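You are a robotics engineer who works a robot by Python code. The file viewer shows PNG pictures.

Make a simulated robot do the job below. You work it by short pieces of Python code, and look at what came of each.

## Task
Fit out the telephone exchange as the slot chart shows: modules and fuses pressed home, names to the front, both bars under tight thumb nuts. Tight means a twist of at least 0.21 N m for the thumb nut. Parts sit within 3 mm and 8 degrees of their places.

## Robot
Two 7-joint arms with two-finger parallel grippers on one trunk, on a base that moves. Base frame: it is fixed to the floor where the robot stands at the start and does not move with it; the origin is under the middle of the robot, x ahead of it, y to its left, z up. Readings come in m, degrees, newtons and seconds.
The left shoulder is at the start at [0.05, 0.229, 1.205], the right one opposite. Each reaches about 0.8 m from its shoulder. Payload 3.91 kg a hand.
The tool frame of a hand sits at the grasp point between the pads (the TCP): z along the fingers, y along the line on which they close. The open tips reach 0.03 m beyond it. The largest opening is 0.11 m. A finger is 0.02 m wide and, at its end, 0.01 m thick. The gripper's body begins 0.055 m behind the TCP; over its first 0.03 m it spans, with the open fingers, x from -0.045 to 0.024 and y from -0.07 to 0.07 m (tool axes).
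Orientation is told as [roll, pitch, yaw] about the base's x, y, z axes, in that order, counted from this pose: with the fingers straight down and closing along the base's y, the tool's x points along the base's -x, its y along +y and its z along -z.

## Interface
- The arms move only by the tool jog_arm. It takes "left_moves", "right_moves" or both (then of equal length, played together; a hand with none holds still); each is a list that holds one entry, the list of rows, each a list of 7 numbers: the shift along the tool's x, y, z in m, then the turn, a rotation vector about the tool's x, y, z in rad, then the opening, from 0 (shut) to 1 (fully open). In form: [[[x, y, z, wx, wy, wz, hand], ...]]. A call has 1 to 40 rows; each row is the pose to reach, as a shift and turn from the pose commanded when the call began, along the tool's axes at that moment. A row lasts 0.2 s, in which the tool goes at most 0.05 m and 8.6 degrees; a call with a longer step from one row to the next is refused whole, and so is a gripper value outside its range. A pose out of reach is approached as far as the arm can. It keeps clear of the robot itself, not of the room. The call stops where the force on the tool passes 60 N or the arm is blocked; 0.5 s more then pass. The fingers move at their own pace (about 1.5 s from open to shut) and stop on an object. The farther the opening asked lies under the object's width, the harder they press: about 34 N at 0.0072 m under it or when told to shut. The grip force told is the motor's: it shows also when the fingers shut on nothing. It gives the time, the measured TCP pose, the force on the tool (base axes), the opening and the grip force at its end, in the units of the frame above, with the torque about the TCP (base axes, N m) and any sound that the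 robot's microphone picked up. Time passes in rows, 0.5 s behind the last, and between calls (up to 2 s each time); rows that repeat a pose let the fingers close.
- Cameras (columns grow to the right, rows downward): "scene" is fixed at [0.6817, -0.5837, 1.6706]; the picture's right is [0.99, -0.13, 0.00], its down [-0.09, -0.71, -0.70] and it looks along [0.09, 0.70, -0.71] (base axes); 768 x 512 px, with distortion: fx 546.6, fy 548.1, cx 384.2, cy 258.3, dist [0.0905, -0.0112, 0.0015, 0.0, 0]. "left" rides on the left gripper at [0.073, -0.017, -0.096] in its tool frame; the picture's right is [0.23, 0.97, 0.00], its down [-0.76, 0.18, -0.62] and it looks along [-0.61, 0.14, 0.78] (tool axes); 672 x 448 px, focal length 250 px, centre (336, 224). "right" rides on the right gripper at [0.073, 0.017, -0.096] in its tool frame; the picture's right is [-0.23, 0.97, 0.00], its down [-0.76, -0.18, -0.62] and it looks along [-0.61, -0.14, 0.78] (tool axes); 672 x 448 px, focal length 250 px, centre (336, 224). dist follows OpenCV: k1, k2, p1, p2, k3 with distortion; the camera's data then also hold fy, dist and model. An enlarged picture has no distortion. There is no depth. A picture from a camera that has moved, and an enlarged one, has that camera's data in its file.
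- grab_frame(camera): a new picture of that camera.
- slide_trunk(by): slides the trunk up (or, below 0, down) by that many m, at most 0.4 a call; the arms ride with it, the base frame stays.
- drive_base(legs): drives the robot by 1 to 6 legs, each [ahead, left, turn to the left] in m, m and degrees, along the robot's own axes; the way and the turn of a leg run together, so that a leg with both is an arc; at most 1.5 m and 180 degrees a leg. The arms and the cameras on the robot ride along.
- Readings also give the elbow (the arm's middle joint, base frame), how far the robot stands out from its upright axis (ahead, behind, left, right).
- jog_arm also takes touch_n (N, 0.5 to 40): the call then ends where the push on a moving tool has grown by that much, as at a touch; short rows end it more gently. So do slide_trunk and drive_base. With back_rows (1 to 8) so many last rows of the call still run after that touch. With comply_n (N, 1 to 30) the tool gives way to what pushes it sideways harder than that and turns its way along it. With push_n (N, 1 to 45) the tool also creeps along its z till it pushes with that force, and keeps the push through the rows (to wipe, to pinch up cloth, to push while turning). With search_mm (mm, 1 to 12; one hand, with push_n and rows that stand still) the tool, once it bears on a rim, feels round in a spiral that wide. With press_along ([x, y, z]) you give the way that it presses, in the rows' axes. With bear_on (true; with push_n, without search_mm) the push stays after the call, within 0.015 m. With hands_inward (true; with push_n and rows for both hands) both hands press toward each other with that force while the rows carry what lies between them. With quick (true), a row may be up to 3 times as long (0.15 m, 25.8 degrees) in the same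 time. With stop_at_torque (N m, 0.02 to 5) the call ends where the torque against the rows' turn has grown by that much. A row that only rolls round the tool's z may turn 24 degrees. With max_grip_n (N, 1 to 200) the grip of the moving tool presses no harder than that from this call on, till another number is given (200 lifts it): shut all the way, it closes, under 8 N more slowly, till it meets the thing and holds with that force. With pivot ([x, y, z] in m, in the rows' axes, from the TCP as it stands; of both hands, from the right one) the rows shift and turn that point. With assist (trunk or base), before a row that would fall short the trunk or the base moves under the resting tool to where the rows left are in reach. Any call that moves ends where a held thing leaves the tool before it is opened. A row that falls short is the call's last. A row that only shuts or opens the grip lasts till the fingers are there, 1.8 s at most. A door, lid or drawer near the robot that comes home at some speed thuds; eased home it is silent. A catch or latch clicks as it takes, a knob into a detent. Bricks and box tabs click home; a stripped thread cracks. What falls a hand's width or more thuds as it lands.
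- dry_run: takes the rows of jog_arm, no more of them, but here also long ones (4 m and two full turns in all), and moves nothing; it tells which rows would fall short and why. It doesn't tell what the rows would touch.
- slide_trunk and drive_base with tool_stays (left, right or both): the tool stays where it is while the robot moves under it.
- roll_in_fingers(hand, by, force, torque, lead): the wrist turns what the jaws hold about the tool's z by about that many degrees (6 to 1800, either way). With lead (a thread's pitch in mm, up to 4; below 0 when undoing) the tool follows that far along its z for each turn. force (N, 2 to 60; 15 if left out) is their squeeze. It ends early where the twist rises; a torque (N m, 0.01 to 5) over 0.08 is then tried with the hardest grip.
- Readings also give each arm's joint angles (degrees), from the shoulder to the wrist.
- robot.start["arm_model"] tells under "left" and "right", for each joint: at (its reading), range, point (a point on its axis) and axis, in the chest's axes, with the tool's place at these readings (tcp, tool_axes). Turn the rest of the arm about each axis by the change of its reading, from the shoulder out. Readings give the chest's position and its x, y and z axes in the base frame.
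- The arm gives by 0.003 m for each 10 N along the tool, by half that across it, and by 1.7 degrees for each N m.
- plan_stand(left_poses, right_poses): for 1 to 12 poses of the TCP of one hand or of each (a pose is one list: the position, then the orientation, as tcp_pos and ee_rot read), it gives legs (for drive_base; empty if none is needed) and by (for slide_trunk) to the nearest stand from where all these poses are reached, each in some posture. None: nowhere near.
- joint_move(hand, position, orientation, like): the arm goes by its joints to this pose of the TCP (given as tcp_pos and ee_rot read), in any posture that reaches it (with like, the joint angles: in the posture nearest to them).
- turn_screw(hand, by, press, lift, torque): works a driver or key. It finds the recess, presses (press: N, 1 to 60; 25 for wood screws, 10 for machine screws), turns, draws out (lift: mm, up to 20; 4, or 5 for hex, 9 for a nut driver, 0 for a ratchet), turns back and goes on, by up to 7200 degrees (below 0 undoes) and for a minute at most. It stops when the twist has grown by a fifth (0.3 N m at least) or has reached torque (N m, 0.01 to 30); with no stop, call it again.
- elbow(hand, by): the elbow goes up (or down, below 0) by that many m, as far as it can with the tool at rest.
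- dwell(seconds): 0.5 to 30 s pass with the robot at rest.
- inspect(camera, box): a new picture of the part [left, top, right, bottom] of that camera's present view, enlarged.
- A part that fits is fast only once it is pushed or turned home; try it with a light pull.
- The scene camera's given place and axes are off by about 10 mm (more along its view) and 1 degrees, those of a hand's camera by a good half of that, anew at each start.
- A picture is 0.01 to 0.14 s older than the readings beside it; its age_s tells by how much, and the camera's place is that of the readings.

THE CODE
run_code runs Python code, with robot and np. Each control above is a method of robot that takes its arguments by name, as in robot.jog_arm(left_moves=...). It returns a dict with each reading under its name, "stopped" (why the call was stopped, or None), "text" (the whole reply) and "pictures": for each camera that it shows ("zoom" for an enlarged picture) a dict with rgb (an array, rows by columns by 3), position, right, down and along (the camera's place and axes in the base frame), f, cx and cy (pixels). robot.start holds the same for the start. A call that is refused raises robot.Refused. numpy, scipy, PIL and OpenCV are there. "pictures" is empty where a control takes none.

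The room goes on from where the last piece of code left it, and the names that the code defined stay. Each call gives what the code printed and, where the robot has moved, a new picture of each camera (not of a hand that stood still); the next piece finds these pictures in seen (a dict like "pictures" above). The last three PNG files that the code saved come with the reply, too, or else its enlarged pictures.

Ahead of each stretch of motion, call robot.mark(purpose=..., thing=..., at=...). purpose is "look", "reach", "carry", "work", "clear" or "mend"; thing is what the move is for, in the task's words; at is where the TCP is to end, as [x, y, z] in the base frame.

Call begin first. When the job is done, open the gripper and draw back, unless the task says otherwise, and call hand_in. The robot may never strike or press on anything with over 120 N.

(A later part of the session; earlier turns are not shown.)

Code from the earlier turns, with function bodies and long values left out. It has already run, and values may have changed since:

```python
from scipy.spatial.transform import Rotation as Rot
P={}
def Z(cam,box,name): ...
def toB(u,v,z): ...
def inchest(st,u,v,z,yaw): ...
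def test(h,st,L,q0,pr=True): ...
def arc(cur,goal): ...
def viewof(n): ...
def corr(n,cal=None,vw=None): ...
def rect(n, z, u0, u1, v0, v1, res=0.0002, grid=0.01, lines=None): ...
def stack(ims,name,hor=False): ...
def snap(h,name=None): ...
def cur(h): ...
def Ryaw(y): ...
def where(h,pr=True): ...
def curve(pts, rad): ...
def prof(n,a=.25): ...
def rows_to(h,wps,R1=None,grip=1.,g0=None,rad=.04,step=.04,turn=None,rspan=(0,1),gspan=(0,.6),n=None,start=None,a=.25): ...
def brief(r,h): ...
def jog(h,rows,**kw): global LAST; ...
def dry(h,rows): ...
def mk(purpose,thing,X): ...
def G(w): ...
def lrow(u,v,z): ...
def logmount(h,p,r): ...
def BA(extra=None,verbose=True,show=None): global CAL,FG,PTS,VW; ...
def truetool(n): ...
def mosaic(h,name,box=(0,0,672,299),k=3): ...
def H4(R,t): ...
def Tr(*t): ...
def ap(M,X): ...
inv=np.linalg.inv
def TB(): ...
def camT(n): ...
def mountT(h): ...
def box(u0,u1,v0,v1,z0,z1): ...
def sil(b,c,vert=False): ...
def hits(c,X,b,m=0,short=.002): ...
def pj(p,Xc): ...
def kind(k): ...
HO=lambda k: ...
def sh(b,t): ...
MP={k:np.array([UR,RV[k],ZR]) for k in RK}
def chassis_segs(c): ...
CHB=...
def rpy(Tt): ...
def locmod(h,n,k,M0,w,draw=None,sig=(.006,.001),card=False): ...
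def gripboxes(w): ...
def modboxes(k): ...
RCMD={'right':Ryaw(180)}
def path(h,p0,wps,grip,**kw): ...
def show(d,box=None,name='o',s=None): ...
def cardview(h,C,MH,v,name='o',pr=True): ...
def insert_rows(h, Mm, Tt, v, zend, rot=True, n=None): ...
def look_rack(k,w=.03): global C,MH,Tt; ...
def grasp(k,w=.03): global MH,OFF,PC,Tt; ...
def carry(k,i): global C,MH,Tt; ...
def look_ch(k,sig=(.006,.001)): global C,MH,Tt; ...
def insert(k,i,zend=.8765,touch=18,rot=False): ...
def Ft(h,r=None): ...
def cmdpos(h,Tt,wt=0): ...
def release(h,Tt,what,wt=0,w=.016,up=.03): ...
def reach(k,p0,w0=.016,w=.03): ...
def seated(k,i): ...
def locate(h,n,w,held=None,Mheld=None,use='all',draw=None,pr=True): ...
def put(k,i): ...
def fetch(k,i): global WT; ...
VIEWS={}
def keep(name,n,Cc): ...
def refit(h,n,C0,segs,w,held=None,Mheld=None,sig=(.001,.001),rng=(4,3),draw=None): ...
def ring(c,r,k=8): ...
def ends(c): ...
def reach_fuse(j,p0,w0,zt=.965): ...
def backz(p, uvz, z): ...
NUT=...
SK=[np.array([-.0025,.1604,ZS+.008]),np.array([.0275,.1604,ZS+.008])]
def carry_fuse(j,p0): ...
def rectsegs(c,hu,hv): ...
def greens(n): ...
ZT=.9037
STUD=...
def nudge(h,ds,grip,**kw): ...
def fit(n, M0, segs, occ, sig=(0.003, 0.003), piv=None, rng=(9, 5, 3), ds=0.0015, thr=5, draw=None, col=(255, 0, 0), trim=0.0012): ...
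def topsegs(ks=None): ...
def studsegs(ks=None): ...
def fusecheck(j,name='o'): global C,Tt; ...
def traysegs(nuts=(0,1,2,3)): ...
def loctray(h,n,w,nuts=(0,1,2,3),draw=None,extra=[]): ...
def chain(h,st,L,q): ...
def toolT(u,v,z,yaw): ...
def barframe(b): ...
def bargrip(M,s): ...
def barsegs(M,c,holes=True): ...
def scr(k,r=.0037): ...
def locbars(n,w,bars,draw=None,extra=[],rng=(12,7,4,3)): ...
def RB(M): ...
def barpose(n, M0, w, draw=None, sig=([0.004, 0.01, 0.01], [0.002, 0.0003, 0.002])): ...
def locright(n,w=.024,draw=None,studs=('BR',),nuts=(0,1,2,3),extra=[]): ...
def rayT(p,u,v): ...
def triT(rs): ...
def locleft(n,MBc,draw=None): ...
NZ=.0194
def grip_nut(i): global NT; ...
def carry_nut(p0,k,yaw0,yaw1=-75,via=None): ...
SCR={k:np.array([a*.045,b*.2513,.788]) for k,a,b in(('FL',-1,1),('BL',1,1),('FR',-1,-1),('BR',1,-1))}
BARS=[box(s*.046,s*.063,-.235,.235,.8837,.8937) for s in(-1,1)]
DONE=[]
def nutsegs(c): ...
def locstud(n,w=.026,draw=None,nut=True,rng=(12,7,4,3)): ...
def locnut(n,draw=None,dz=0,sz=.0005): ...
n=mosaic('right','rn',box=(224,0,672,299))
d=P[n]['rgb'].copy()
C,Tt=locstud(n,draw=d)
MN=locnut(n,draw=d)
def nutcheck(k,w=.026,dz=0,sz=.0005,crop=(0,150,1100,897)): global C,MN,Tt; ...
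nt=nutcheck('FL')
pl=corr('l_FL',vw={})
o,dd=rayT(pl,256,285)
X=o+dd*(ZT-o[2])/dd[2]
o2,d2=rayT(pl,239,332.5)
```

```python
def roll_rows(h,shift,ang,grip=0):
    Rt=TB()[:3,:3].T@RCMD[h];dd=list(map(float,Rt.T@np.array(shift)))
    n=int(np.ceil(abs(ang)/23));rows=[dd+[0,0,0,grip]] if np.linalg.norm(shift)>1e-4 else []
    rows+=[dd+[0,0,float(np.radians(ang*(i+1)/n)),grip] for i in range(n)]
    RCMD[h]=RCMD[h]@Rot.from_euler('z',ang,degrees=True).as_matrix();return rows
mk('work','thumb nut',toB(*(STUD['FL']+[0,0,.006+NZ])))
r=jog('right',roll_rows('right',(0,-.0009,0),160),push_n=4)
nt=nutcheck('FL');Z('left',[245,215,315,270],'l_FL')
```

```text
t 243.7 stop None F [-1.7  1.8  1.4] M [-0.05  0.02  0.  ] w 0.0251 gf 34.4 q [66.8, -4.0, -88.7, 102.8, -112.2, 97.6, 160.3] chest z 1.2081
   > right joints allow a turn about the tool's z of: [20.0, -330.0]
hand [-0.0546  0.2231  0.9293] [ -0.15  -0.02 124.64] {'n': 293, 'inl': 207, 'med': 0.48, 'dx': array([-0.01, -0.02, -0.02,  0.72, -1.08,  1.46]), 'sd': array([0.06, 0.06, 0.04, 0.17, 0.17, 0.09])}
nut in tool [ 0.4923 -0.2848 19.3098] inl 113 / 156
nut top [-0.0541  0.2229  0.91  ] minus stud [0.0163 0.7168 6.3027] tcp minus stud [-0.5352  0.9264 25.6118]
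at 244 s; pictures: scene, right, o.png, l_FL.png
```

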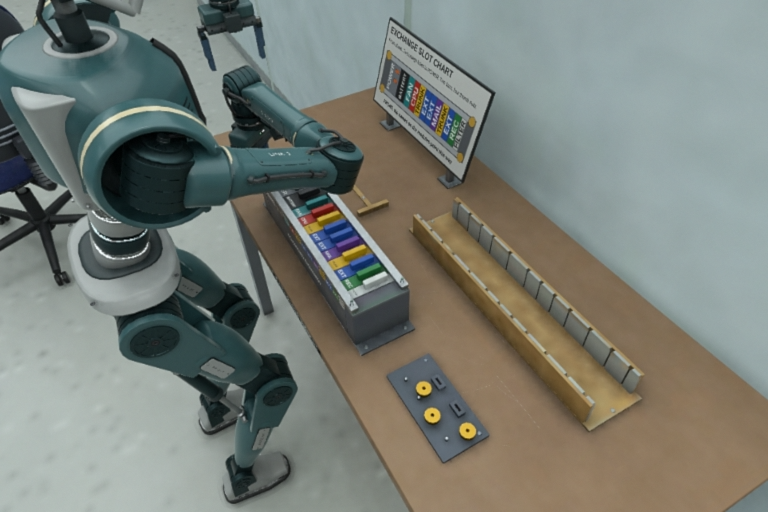

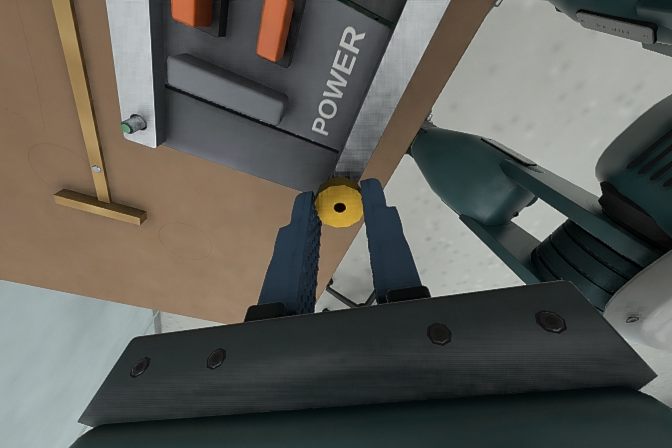

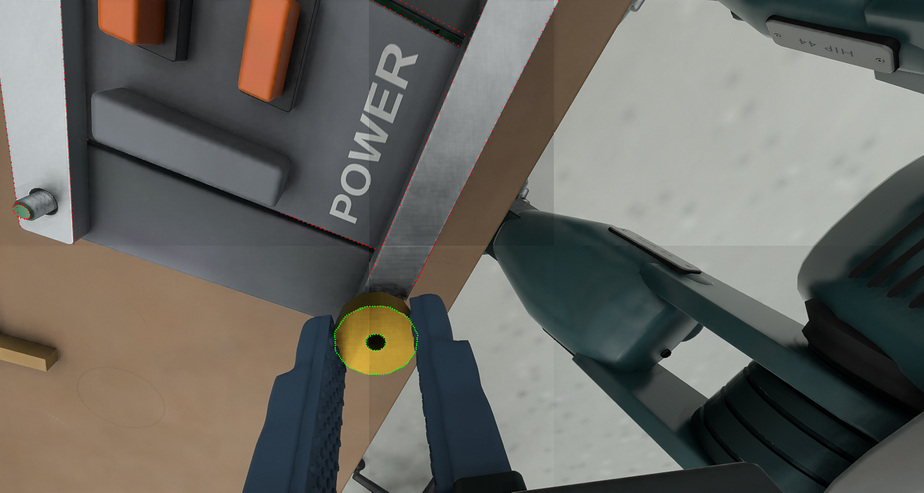

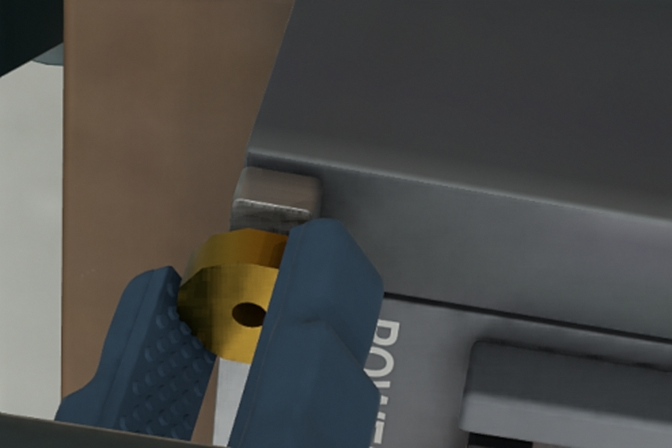

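```python
LAST=robot.roll_in_fingers(hand='right',by=1080,lead=1.0,torque=0.28);brief(LAST,'right');where('right')
nt=nutcheck('FL',w=LAST['right_width'],sz=.002);Z('left',[255,222,295,262],'l_FL')
```

```text
t 309.4 stop None F [-0.4  0.3 -0.2] M [ 0.01 -0.   -0.04] w 0.0395 gf 0.1 q [69.9, -4.2, -91.6, 102.6, -110.0, 94.6, 162.4] chest z 1.2081
   > fingers rolled: 1080.0
   > strokes: 7
right at [-0.0533  0.2207  0.9281] rpy [ -0.25   0.49 123.97]
hand [-0.0538  0.2211  0.9287] [ -0.26   0.48 123.96] {'n': 299, 'inl': 154, 'med': 0.26, 'dx': array([-0.01,  0.  ,  0.01,  0.56, -0.37, -0.67]), 'sd': array([0.07, 0.07, 0.05, 0.17, 0.17, 0.13])}
nut in tool [ 0.1031 -0.1026 17.8644] inl 127 / 156
nut top [-0.0535  0.221   0.9109] minus stud [ 0.5848 -1.2439  7.1766] tcp minus stud [ 0.2917 -1.1363 25.0388]
at 309 s; pictures: scene, right, o.png, l_FL.png
```

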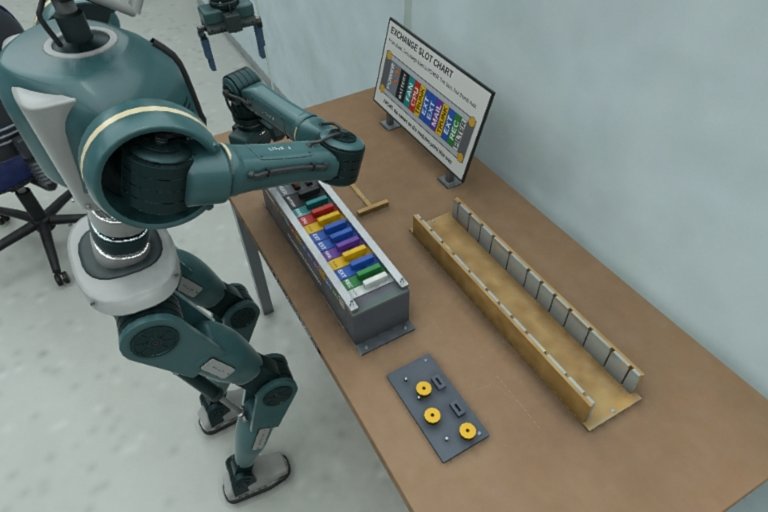

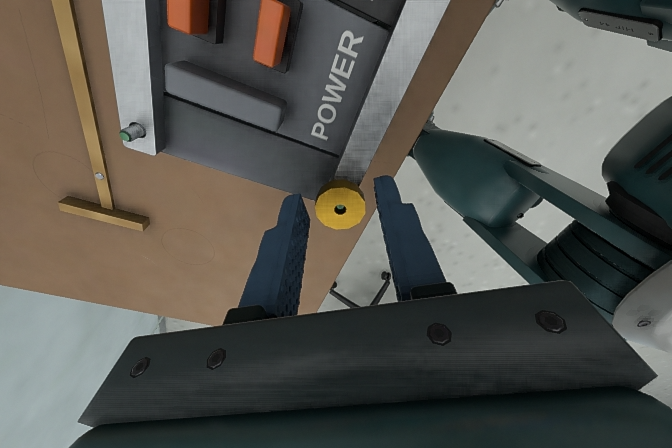

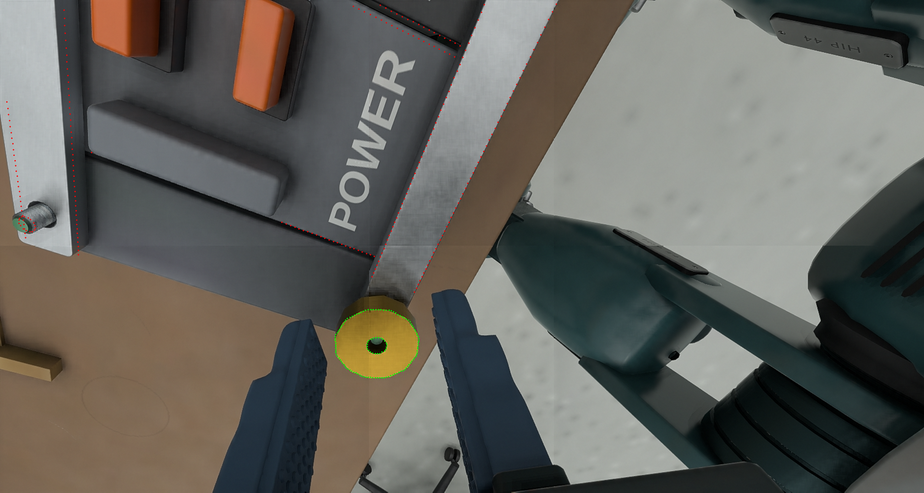

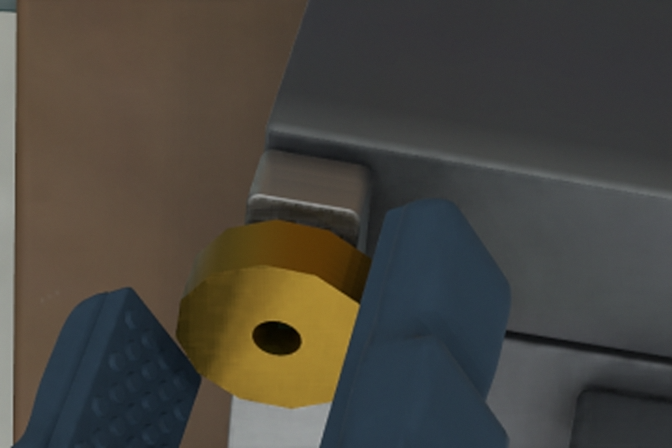

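```python
print(LAST['text'])
def on_axis(p,u,v,k):
    o,dd=rayT(p,u,v);s=STUD[k];t=((s[:2]-o[:2])@dd[:2])/(dd[:2]@dd[:2]);X=o+t*dd;return X
pn=corr('l_FL',vw={})
po=dict(pn);po.update({k:v for k,v in robot.inspect(camera='left',box=[245.,215.,315.,270.])['pictures']['zoom'].items() if k in('f','cx','cy')})
ref=on_axis(po,256,285,'FL');print('tip',ref)
print('after half turn',on_axis(po,249,314,'FL')-ref,'now',on_axis(pn,276.5,338,'FL')-ref)
Z('right',[310,170,372,235],'r_n');Z('scene',[245,150,285,190],'s_n')
```

```text
t: 309.4
left_tcp_pos: [0.4846, 0.669, 1.0846]
left_ee_rot: [-0.1, 0.1, -67.4]
left_force: [0.1, -0.6, -1.2]
left_mean force: [0.09, 0.23, -0.05]
left_wrist_torque: [-0.02, 0.02, -0.02]
left_width: 0.1099
left_grasp_force: 0.0
left_joint angles: [108.7, 80.6, -95.5, 127.9, 100.3, -98.5, -42.3]
left_elbow: [0.2068, 0.7796, 1.2281]
right_tcp_pos: [0.5209, 0.4455, 0.9264]
right_ee_rot: [-0.2, 0.4, 146.6]
right_force: [-0.5, 0.1, -0.2]
right_mean force: [0.09, -0.07, 0.18]
right_wrist_torque: [0.01, 0.0, -0.04]
right_width: 0.0395
right_grasp_force: 0.1
right_joint angles: [69.9, -4.2, -91.6, 102.6, -110.0, 94.6, 162.4]
right_elbow: [0.6923, 0.1982, 1.1015]
trunk travel left (down, up): [-0.428, 0.075]
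robot x, y, heading: [0.3063, 0.2427, 22.9]
stands out: [0.405, 0.295, 0.595, 0.295]
chest position: [0.3078, 0.2415, 1.2081]
chest axes: [[0.9215, 0.3883, 0.0], [-0.3883, 0.9215, 0.0], [0.0, 0.0, 1.0]]
fingers rolled: 1080.0
strokes: 7
tip [-0.0541  0.2222  0.9055]
after half turn [ 0.0003 -0.      0.0076] now [ 0.0002 -0.      0.0047]
at 309 s; pictures: r_n.png, s_n.png
```

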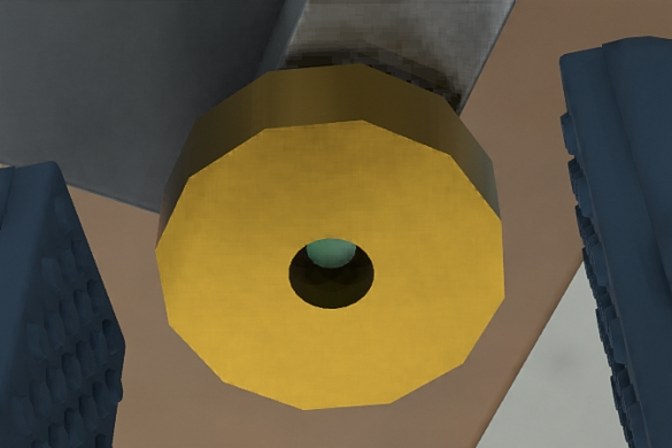

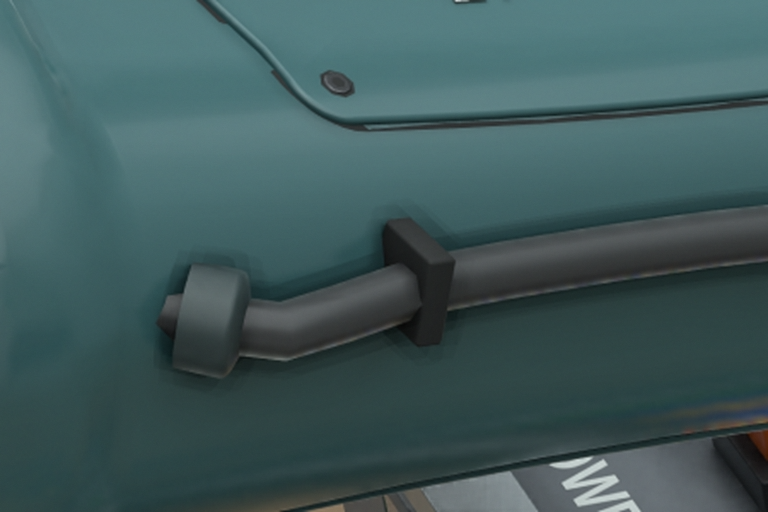

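```python
LAST=robot.roll_in_fingers(hand='right',by=1080,lead=1.0,torque=0.28);brief(LAST,'right');where('right')
Z('left',[255,222,295,262],'l_FL');Z('right',[310,170,372,235],'r_n')
```

```text
t 362.9 stop the twist at the wrist rose to the torque asked for F [-0.1  0.6  0.2] M [-0.02 -0.01  0.01] w 0.0404 gf 0.1 q [84.3, -6.5, -102.6, 102.2, -98.6, 80.8, -13.4] chest z 1.2081
   > fingers rolled: 417.0
   > strokes: 6
   > stopped: the twist at the wrist rose to the torque asked for
right at [-0.0545  0.2221  0.9272] rpy [  0.19  -1.28 -56.48]
at 363 s; pictures: scene, right, l_FL.png, r_n.png
```

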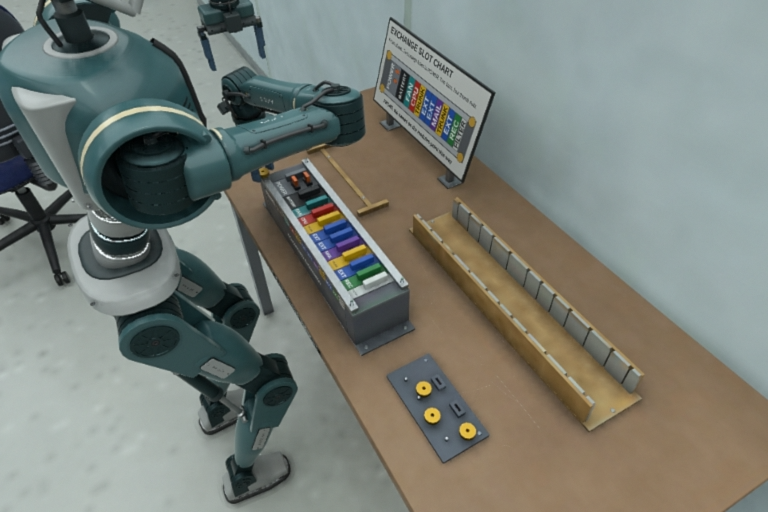

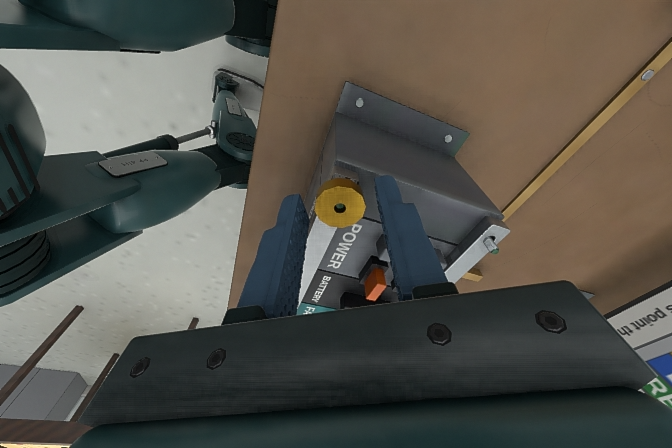

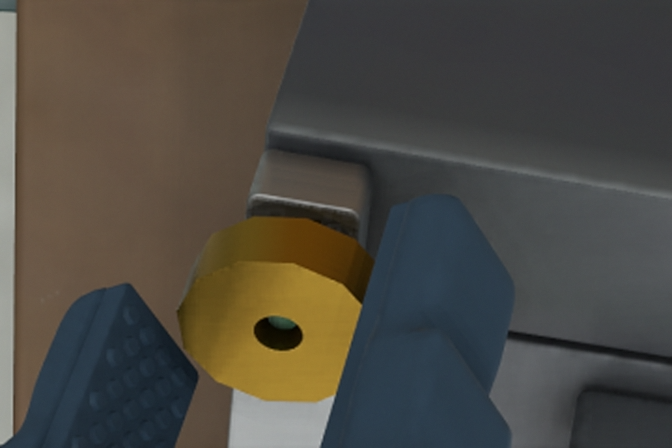

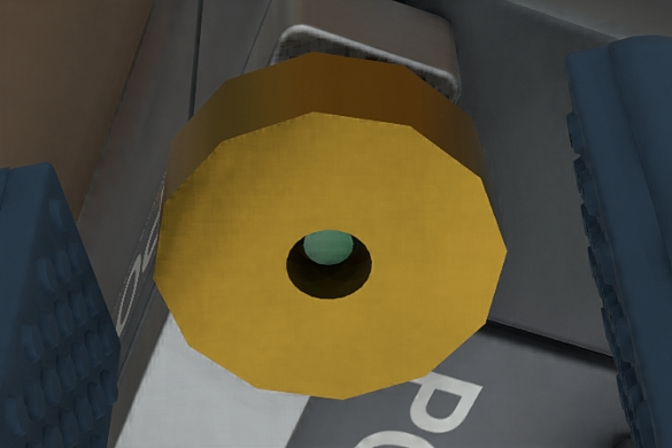

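```python
Z('scene',[245,155,290,195],'s_n')
DONE.append('FL')
def leave_to_nut(i,yaw1,via=None,w=.04,nuts=None):
    global C,Tt
    T0=camT(snap('right'))@inv(mountT('right'));RCMD['right']=RB(T0);e=rpy(T0);k=DONE[-1]
    p0=np.array([STUD[k][0],STUD[k][1],T0[2,3]]);g=NUT[i]+[0,0,NZ+.0015]
    yaw0=e[2] if e[2]<60 else e[2]-360
    mk('reach','thumb nut',toB(*g))
    wps=[(p0[0],p0[1],.98)]+([via] if via else [])+[(g[0],g[1],.98),g]
    rows=path('right',p0,wps,G(w),R1=Ryaw(yaw1),turn=yaw1-yaw0,rspan=(.15,.85),rad=[(.035,.07)]+([.15] if via else [])+[(.07,.08)],step=.047)
    r=dry('right',rows);assert 'every row' in r['text']
    r=jog('right',rows);RCMD['right']=Ryaw(yaw1);assert r['stopped'] is None
    n=mosaic('right','rf',box=(112,75,560,299));d=P[n]['rgb'].copy()
    C,Tt=loctray('right',n,w,nuts=nuts,draw=d);show(d,s=.6)
leave_to_nut(1,-165,via=(.02,-.08,.98),nuts=(1,2,3))
```

```text
23 every row is in reach
t 368.1 stop None F [-0.8 -0.4  0.2] M [ 0.01  0.02 -0.03] w 0.0404 gf 0.0 q [70.8, 86.3, -106.8, 95.7, -95.6, 54.5, -3.6] chest z 1.2078
   > right joints allow a turn about the tool's z of: [170.0, -160.0]
hand [-0.0007 -0.3934  0.823 ] [   0.01   -0.02 -164.98] {'n': 183, 'inl': 158, 'med': 0.61, 'dx': array([ 0.01,  0.04, -0.04, -0.83,  1.05,  0.91]), 'sd': array([0.07, 0.08, 0.06, 0.21, 0.21, 0.2 ])}
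at 368 s; pictures: scene, right, s_n.png, o.png
```

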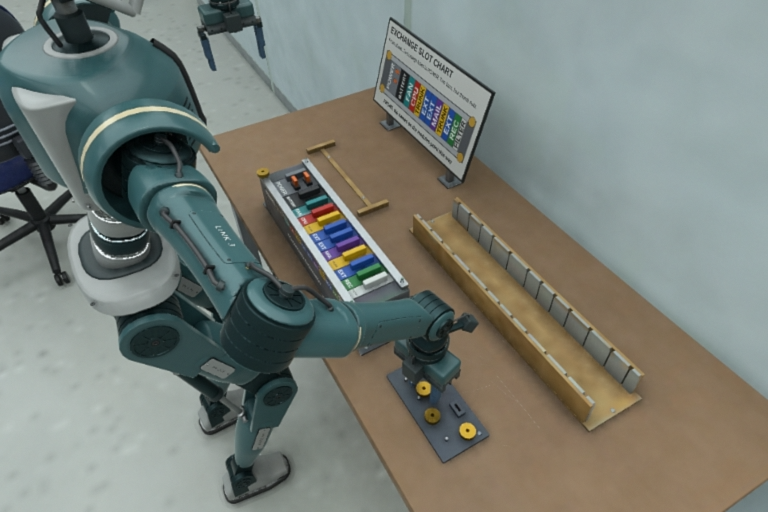

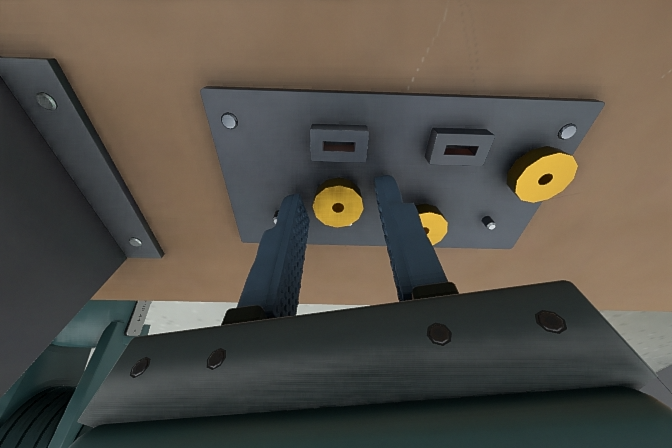

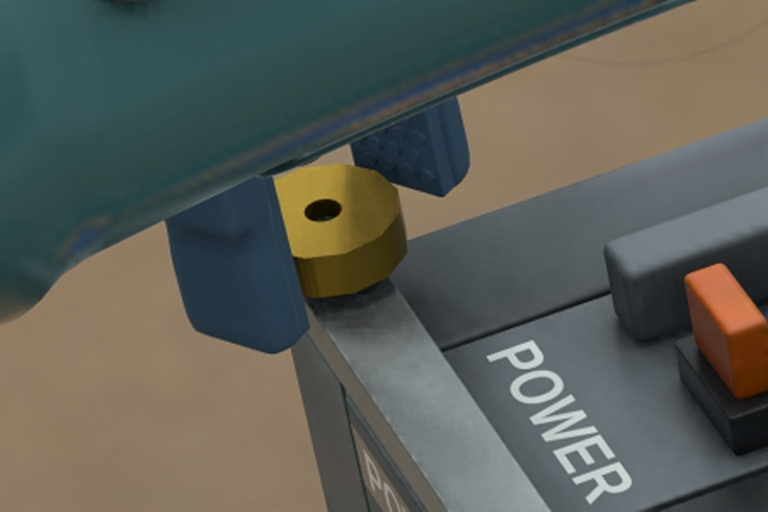

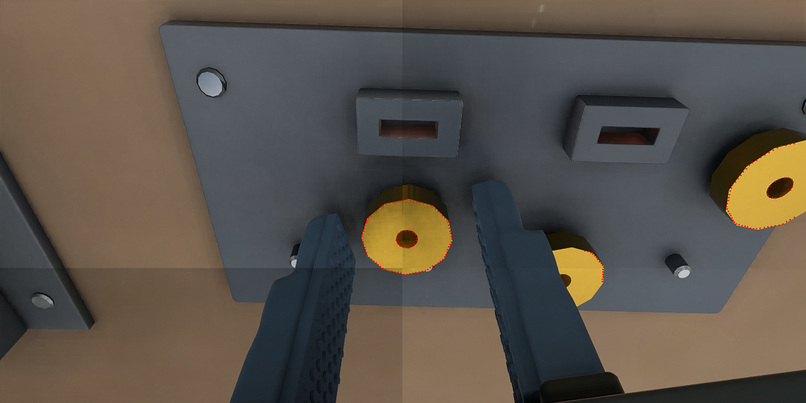

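```python
p0=grip_nut(1)
carry_nut(p0,'BL',-165,-75,via=(.04,-.08,.98))
nt=nutcheck('BL');Z('left',[305,225,375,280],'l_BL')
```

```text
shift [-1.0968  1.2646 -1.8115]
t 368.8 stop None F [ 0.2  0.4 -0.5] M [ 0.03 -0.01  0.01] w 0.025 gf 33.7 q [70.5, 86.3, -107.0, 96.0, -95.9, 54.0, -3.2] chest z 1.2078
   > right joints allow a turn about the tool's z of: [170.0, -170.0]
22 every row is in reach
t 373.7 stop None F [-0.3  0.2 -0.6] M [ 0.01 -0.02 -0.02] w 0.025 gf 33.6 q [81.8, -3.2, -94.7, 85.1, -98.1, 85.2, -16.0] chest z 1.2051
   > right joints allow a turn about the tool's z of: [190.0, -150.0]
hand [0.0516 0.2227 0.9419] [  0.24  -0.19 -75.  ] {'n': 428, 'inl': 349, 'med': 0.29, 'dx': array([-0.03,  0.04,  0.06,  0.98, -0.86,  0.91]), 'sd': array([0.05, 0.05, 0.05, 0.23, 0.19, 0.17])}
nut in tool [ 0.5132 -0.2597 19.2443] inl 105 / 156
nut top [0.0513 0.223  0.9226] minus stud [-2.8153  0.8491 18.9115] tcp minus stud [-2.5253  0.4602 38.1583]
at 374 s; pictures: scene, right, o.png, l_BL.png
```

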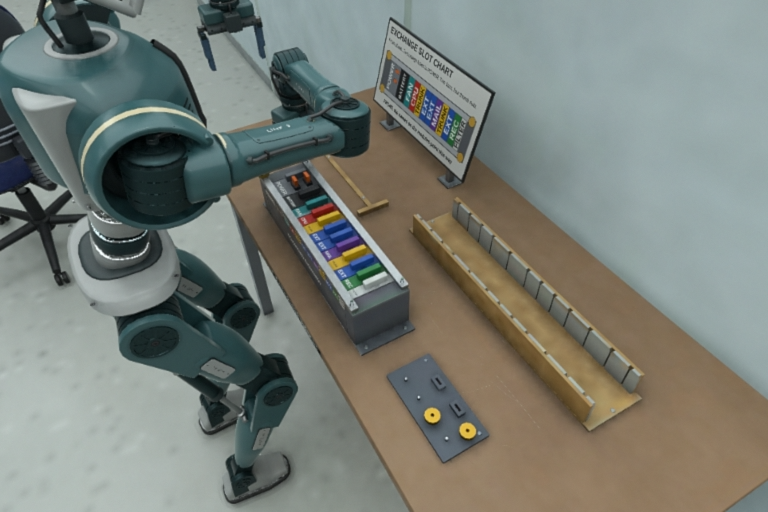

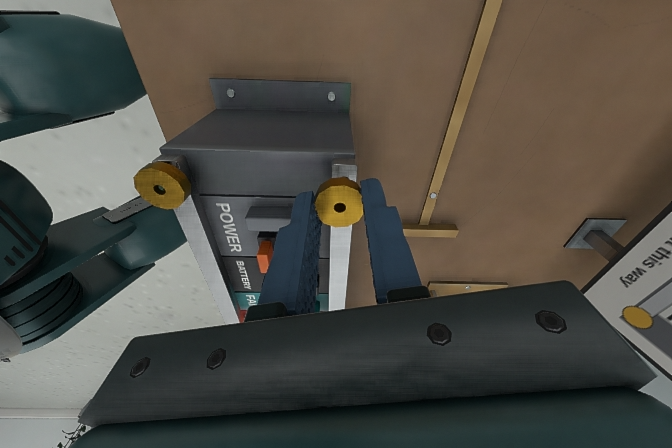

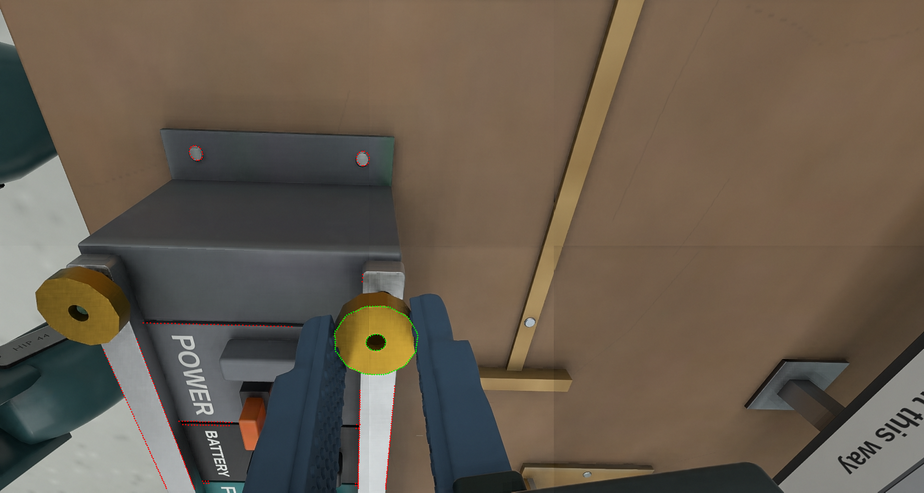

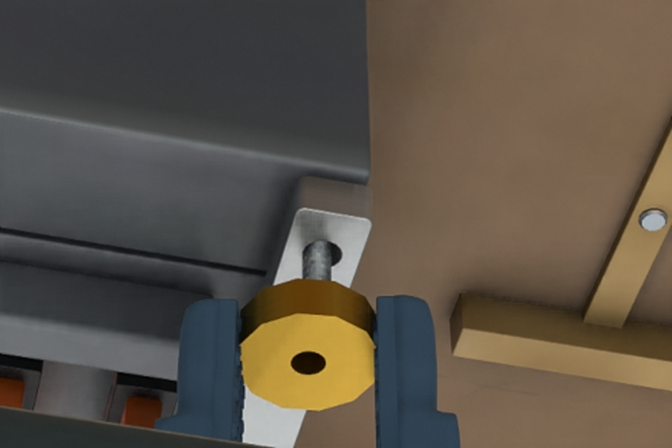

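```python
pl=corr('l_BL',vw={})
o,dd=rayT(pl,318,243);X=o+dd*(.8937-o[2])/dd[2];o2,d2=rayT(pl,308,362.5);Y=o2+d2*(nt[2]-o2[2])/d2[2];print('stud rim',X,'nut',Y,(Y-X)*1000)
pl=corr('l_L',vw={});o,dd=rayT(pl,339,307.5);X=o+dd*(ZT-o[2])/dd[2];print('tip in earlier picture',X,(Y-X)*1000)
BU=[-.0541,.055]
def locstud(n,w=.026,draw=None,nut=True,rng=(12,7,4,3)):
    C0=camT(n);bs=[sh(b,t) for k,t in MP.items() for b in modboxes(k)]+CHB[2:]
    segs=topsegs()+studsegs([k for k in STUD if k not in DONE])*4
    for k in DONE: segs+=nutsegs(STUD[k]+[0,0,.0039])[:16]*2
    for c in SCR.values(): segs+=[s+(c,) for s in ring(c,.0037)]*4
    for u in BU: segs+=[q+(np.array([u,0,.8935]),) for q in rectsegs([u,0,.8935],.0078,.234)][0::2]
    ex=BARS+[sh(box(-.014,.014,-.014,.014,-.01,.003),STUD[k]) for k in DONE]+[sh(box(-.005,.005,-.011,.011,0,.017),s) for s in SK]
    occ=[(mountT('right'),gripboxes(w)+([box(-.014,.014,-.014,.014,.018,.037)] if nut else []),.001),(C0,bs+ex,-.0006)]
    M,info=fit(n,inv(C0),segs,occ,sig=(.0012,.002),rng=rng,draw=draw,trim=.0006)
    C2=inv(M);T2=C2@inv(mountT('right'));print('hand',T2[:3,3],rpy(T2),info);return C2,T2
nt=nutcheck('BL')
keep('tmp','rn',C);stack([rect(VIEWS['tmp'],.8937,-.07,.07,.1,.245,res=.0002),rect(VIEWS['tmp'],.9076,-.075,-.035,.2,.245,res=.0001,grid=.005)],'o',hor=True)
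```

```text
stud rim [0.0533 0.2247 0.8937] nut [0.0522 0.2214 0.9226] [-1.1564 -3.2656 28.9115]
tip in earlier picture [0.0535 0.2205 0.9037] [-1.3567  0.9175 18.9115]
hand [0.0523 0.2234 0.9428] [  0.16  -0.25 -74.95] {'n': 527, 'inl': 456, 'med': 0.34, 'dx': array([ 0.06, -0.01,  0.01,  0.18, -1.7 ,  0.11]), 'sd': array([0.04, 0.05, 0.04, 0.2 , 0.15, 0.13])}
nut in tool [ 0.517  -0.2623 19.2309] inl 105 / 156
nut top [0.052  0.2237 0.9235] minus stud [-2.0679  1.5297 19.8337] tcp minus stud [-1.7544  1.1669 39.0674]
at 374 s; pictures: o.png
```

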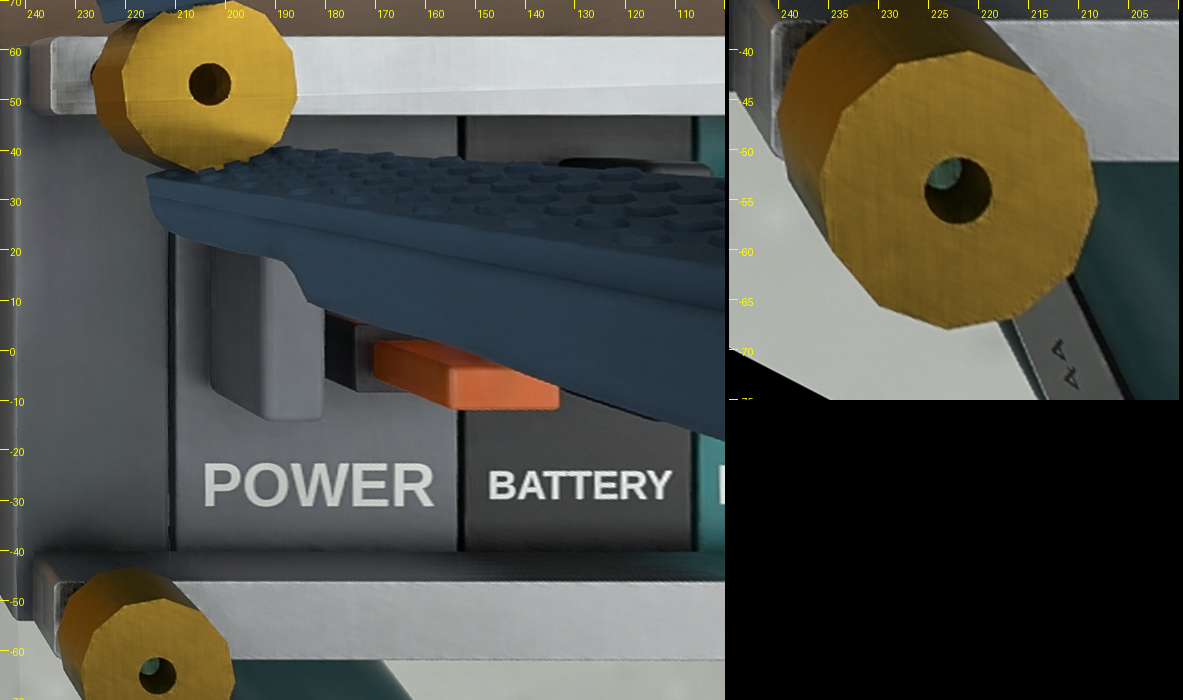

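```python
sx=(.0016,-.0014)
r=nudge('right',[sx+(-.001,),sx+(-.003,),sx+(-.007,),sx+(-.012,),sx+(-.017,)],0,touch_n=3)
nt=nutcheck('BL');Z('left',[305,225,375,280],'l_BL')
```

```text
t 375.3 stop stopped in row 5 (right hand): the force on the tool changed by as much as was asked; the commanded pose now lies on the row's line, as far along as the tool got F [-0.3  0.4 -0.1] M [ 0.04 -0.01  0.04] w 0.025 gf 33.6 q [80.7, -3.0, -95.7, 84.5, -99.0, 84.0, -16.6] chest z 1.205
   > right joints allow a turn about the tool's z of: [190.0, -150.0]
   > stopped in row 5 (right hand): the force on the tool changed by as much as was asked; the commanded pose now lies on the row's line, as far along as the tool got
hand [0.0544 0.2215 0.9307] [  0.24  -0.14 -74.93] {'n': 481, 'inl': 398, 'med': 0.36, 'dx': array([ 0.12,  0.01,  0.07, -0.52, -1.38, -0.2 ]), 'sd': array([0.04, 0.05, 0.04, 0.2 , 0.15, 0.12])}
nut in tool [ 0.5157 -0.2786 19.2621] inl 100 / 156
nut top [0.0541 0.2219 0.9115] minus stud [-0.0186 -0.2563  7.7543] tcp minus stud [ 0.2936 -0.6562 27.0186]
at 375 s; pictures: scene, right, o.png, l_BL.png
```

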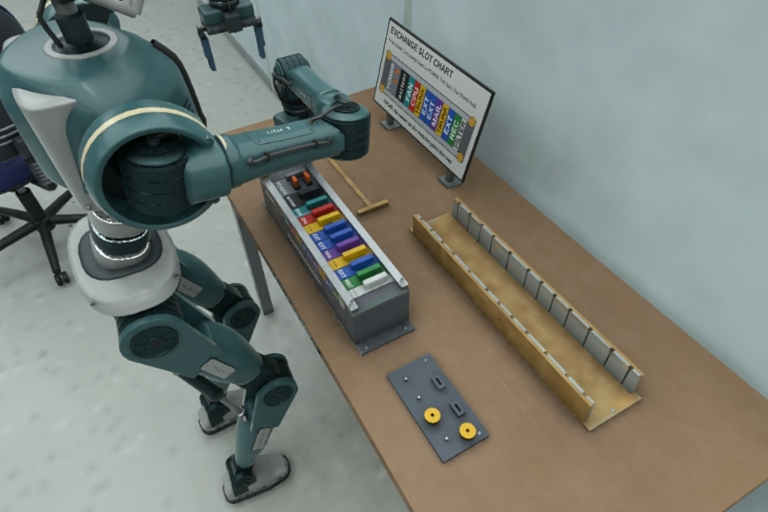

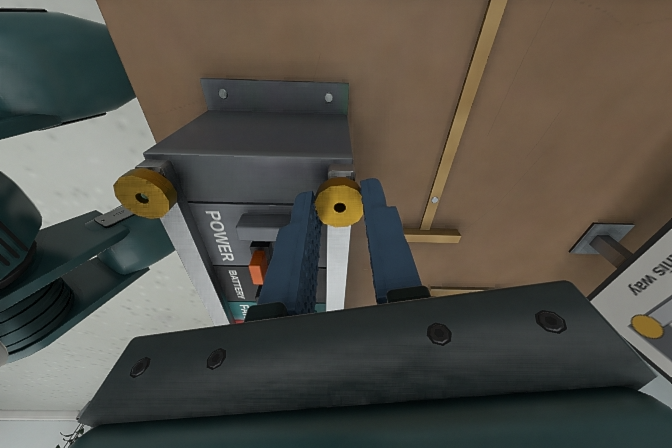

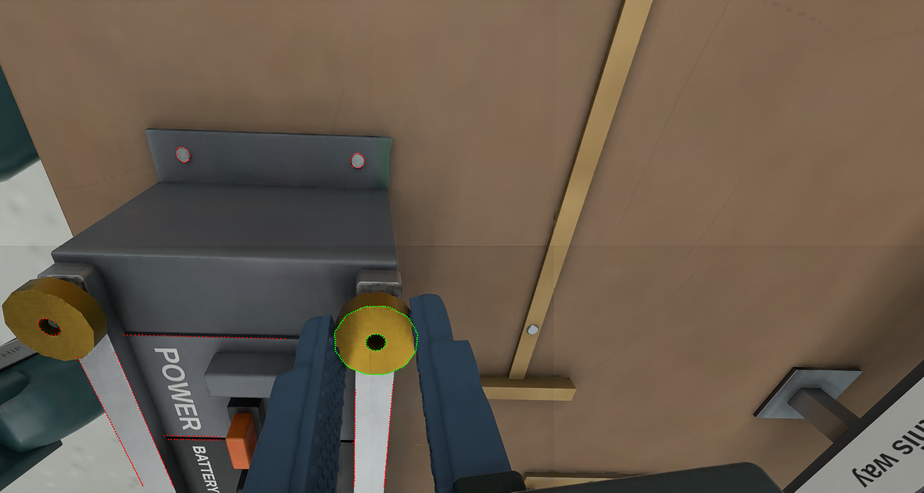

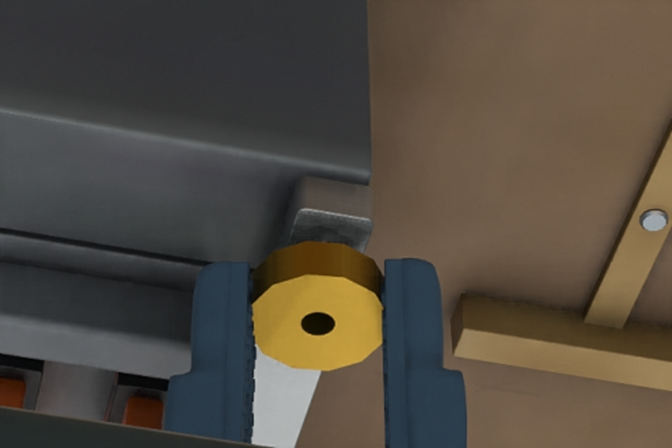

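```python
def start_nut(k,ang,rise=.0032,shift=(0,0,0),back=170):
    mk('work','thumb nut',toB(*(STUD[k]+[0,0,.004+NZ+.002])))
    r=jog('right',roll_rows('right',shift,ang),push_n=3);assert r['stopped'] is None
    g=G(.036);n=int(np.ceil(back/23))
    rows=[[0,0,0,0,0,0,g],[0,0,-rise,0,0,0,g]]+[[0,0,-rise,0,0,float(-np.radians(back*(i+1)/n)),g] for i in range(n)]
    r=jog('right',rows);RCMD['right']=RCMD['right']@Rot.from_euler('z',-back,degrees=True).as_matrix()
start_nut('BL',170)
nt=nutcheck('BL',w=.036,dz=.002,sz=.002);Z('left',[305,225,375,280],'l_BL')
```

```text
t 377.5 stop None F [-0.4  3.   1.4] M [-0.1   0.02  0.06] w 0.025 gf 34.1 q [72.3, -3.1, -86.7, 84.1, -107.9, 92.3, 151.5] chest z 1.2051
   > right joints allow a turn about the tool's z of: [20.0, -320.0]
t 380.6 stop None F [0.4 0.  0. ] M [0.04 0.04 0.02] w 0.0359 gf 0.1 q [81.5, -3.1, -96.2, 84.5, -98.0, 83.6, -16.5] chest z 1.2051
   > right joints allow a turn about the tool's z of: [190.0, -150.0]
hand [0.0542 0.2217 0.9325] [ -0.05  -0.13 -75.  ] {'n': 481, 'inl': 428, 'med': 0.41, 'dx': array([ 0.1 ,  0.01,  0.07, -0.01, -1.6 , -0.79]), 'sd': array([0.04, 0.05, 0.04, 0.2 , 0.15, 0.12])}
nut in tool [ 0.9614  0.0921 20.5198] inl 95 / 156
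nut top [0.054  0.2226 0.9119] minus stud [-0.0503  0.422   8.2499] tcp minus stud [ 0.1137 -0.4819 28.7718]
at 381 s; pictures: scene, right, o.png, l_BL.png
```

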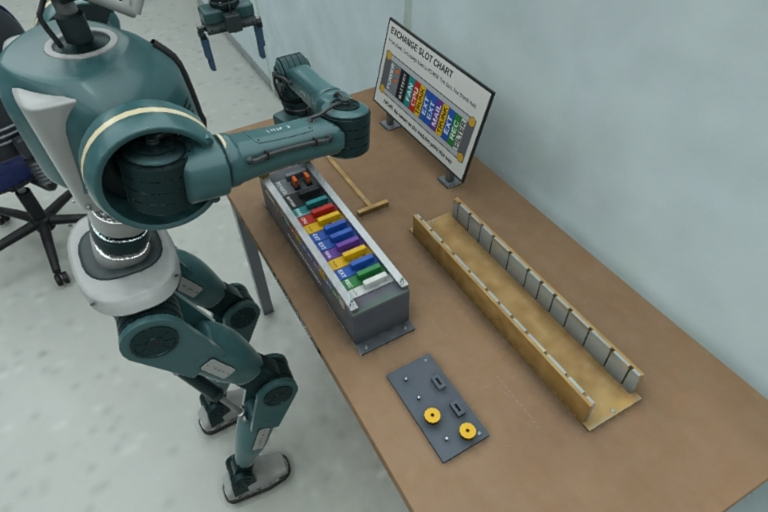

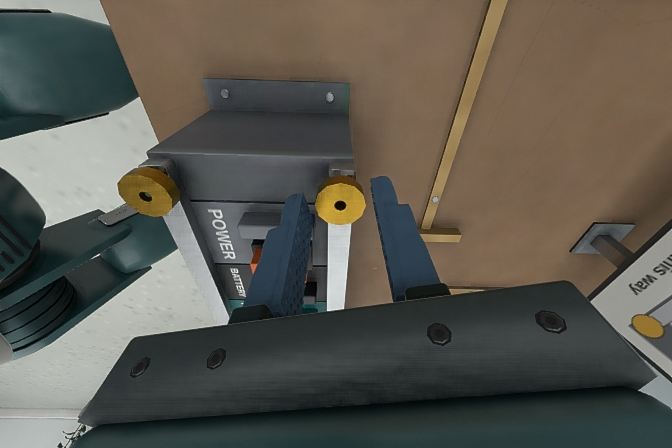

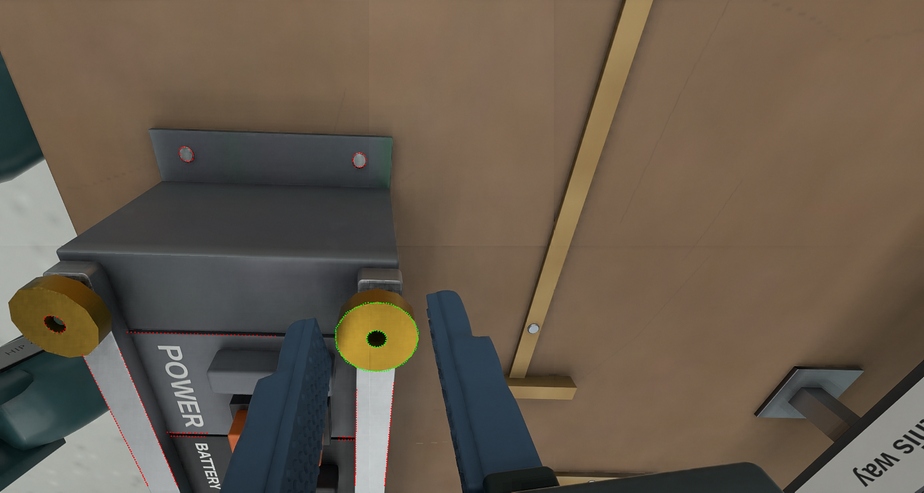

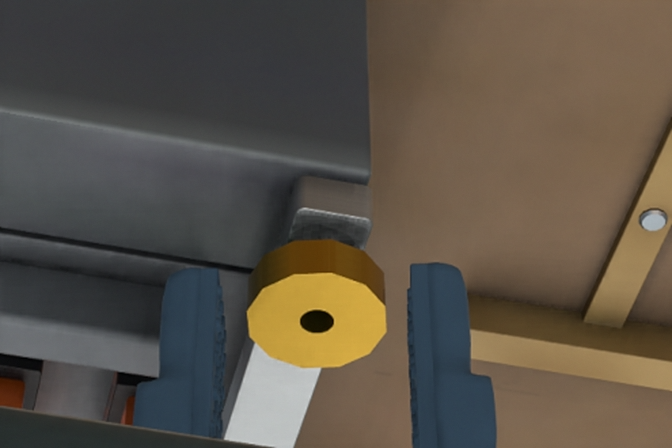

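```python
LAST=robot.roll_in_fingers(hand='right',by=1800,lead=.8,torque=0.28);brief(LAST,'right');where('right')
Z('left',[305,225,375,280],'l_BL');Z('right',[310,170,372,235],'r_n')
```

```text
t 440.0 stop None F [-0.3 -0.6  0.3] M [ 0.   -0.02 -0.02] w 0.0412 gf 0.1 q [77.0, -3.2, -92.1, 83.9, -102.8, 87.6, 152.8] chest z 1.2051
   > fingers rolled: 1070.0
   > strokes: 7
right at [0.0546 0.2219 0.9275] rpy [  0.15   0.24 114.76]
at 440 s; pictures: scene, right, l_BL.png, r_n.png
```

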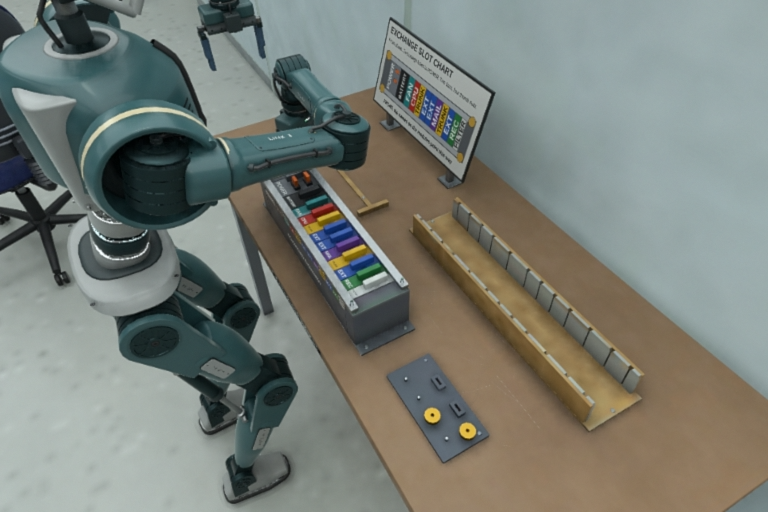

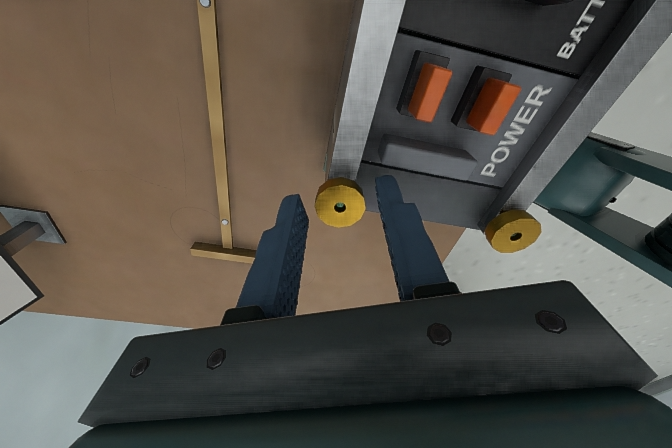

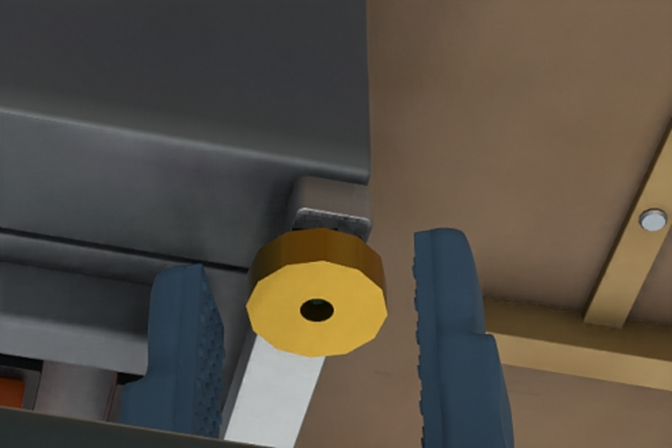

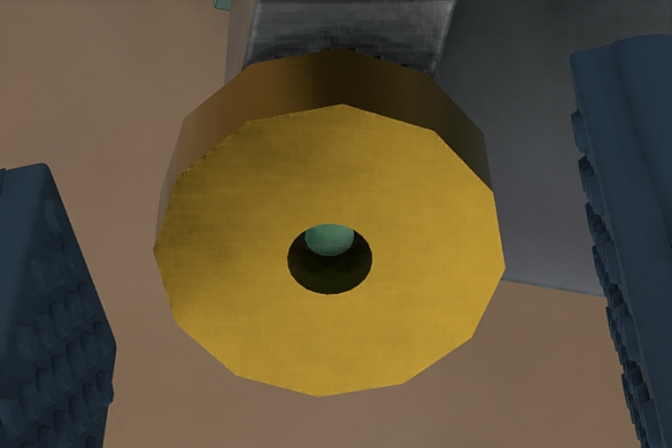

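```python
nt=nutcheck('BL',w=.041,dz=.001,sz=.002)
assert Tt[2,3]-.0279>.8995
LAST=robot.roll_in_fingers(hand='right',by=900,lead=.2,torque=0.28);brief(LAST,'right');where('right')
Z('left',[305,225,375,280],'l_BL');Z('right',[310,170,372,235],'r_n')
```

```text
hand [0.0539 0.2217 0.9282] [  0.1    0.22 114.72] {'n': 423, 'inl': 265, 'med': 0.26, 'dx': array([-0.04,  0.03,  0.04,  0.81,  0.28, -0.69]), 'sd': array([0.06, 0.07, 0.04, 0.14, 0.16, 0.17])}
nut in tool [ 0.508  -0.1278 19.2928] inl 97 / 156
nut top [0.0543 0.2212 0.9089] minus stud [ 0.1511 -0.9647  5.1952] tcp minus stud [-0.1769 -0.4752 24.4861]
t 455.8 stop it has come off its thread and is still held F [-0.7 -0.3 -1.1] M [ 0.02 -0.02  0.04] w 0.0261 gf 13.4 q [83.6, -3.6, -99.2, 84.3, -95.9, 80.7, -26.0] chest z 1.2051
   > fingers rolled: 0.0
   > strokes: 1
   > stopped: it has come off its thread and is still held
right at [0.0543 0.2206 0.9278] rpy [  0.3   -0.16 -64.96]
at 456 s; pictures: scene, right, o.png, l_BL.png, r_n.png
```

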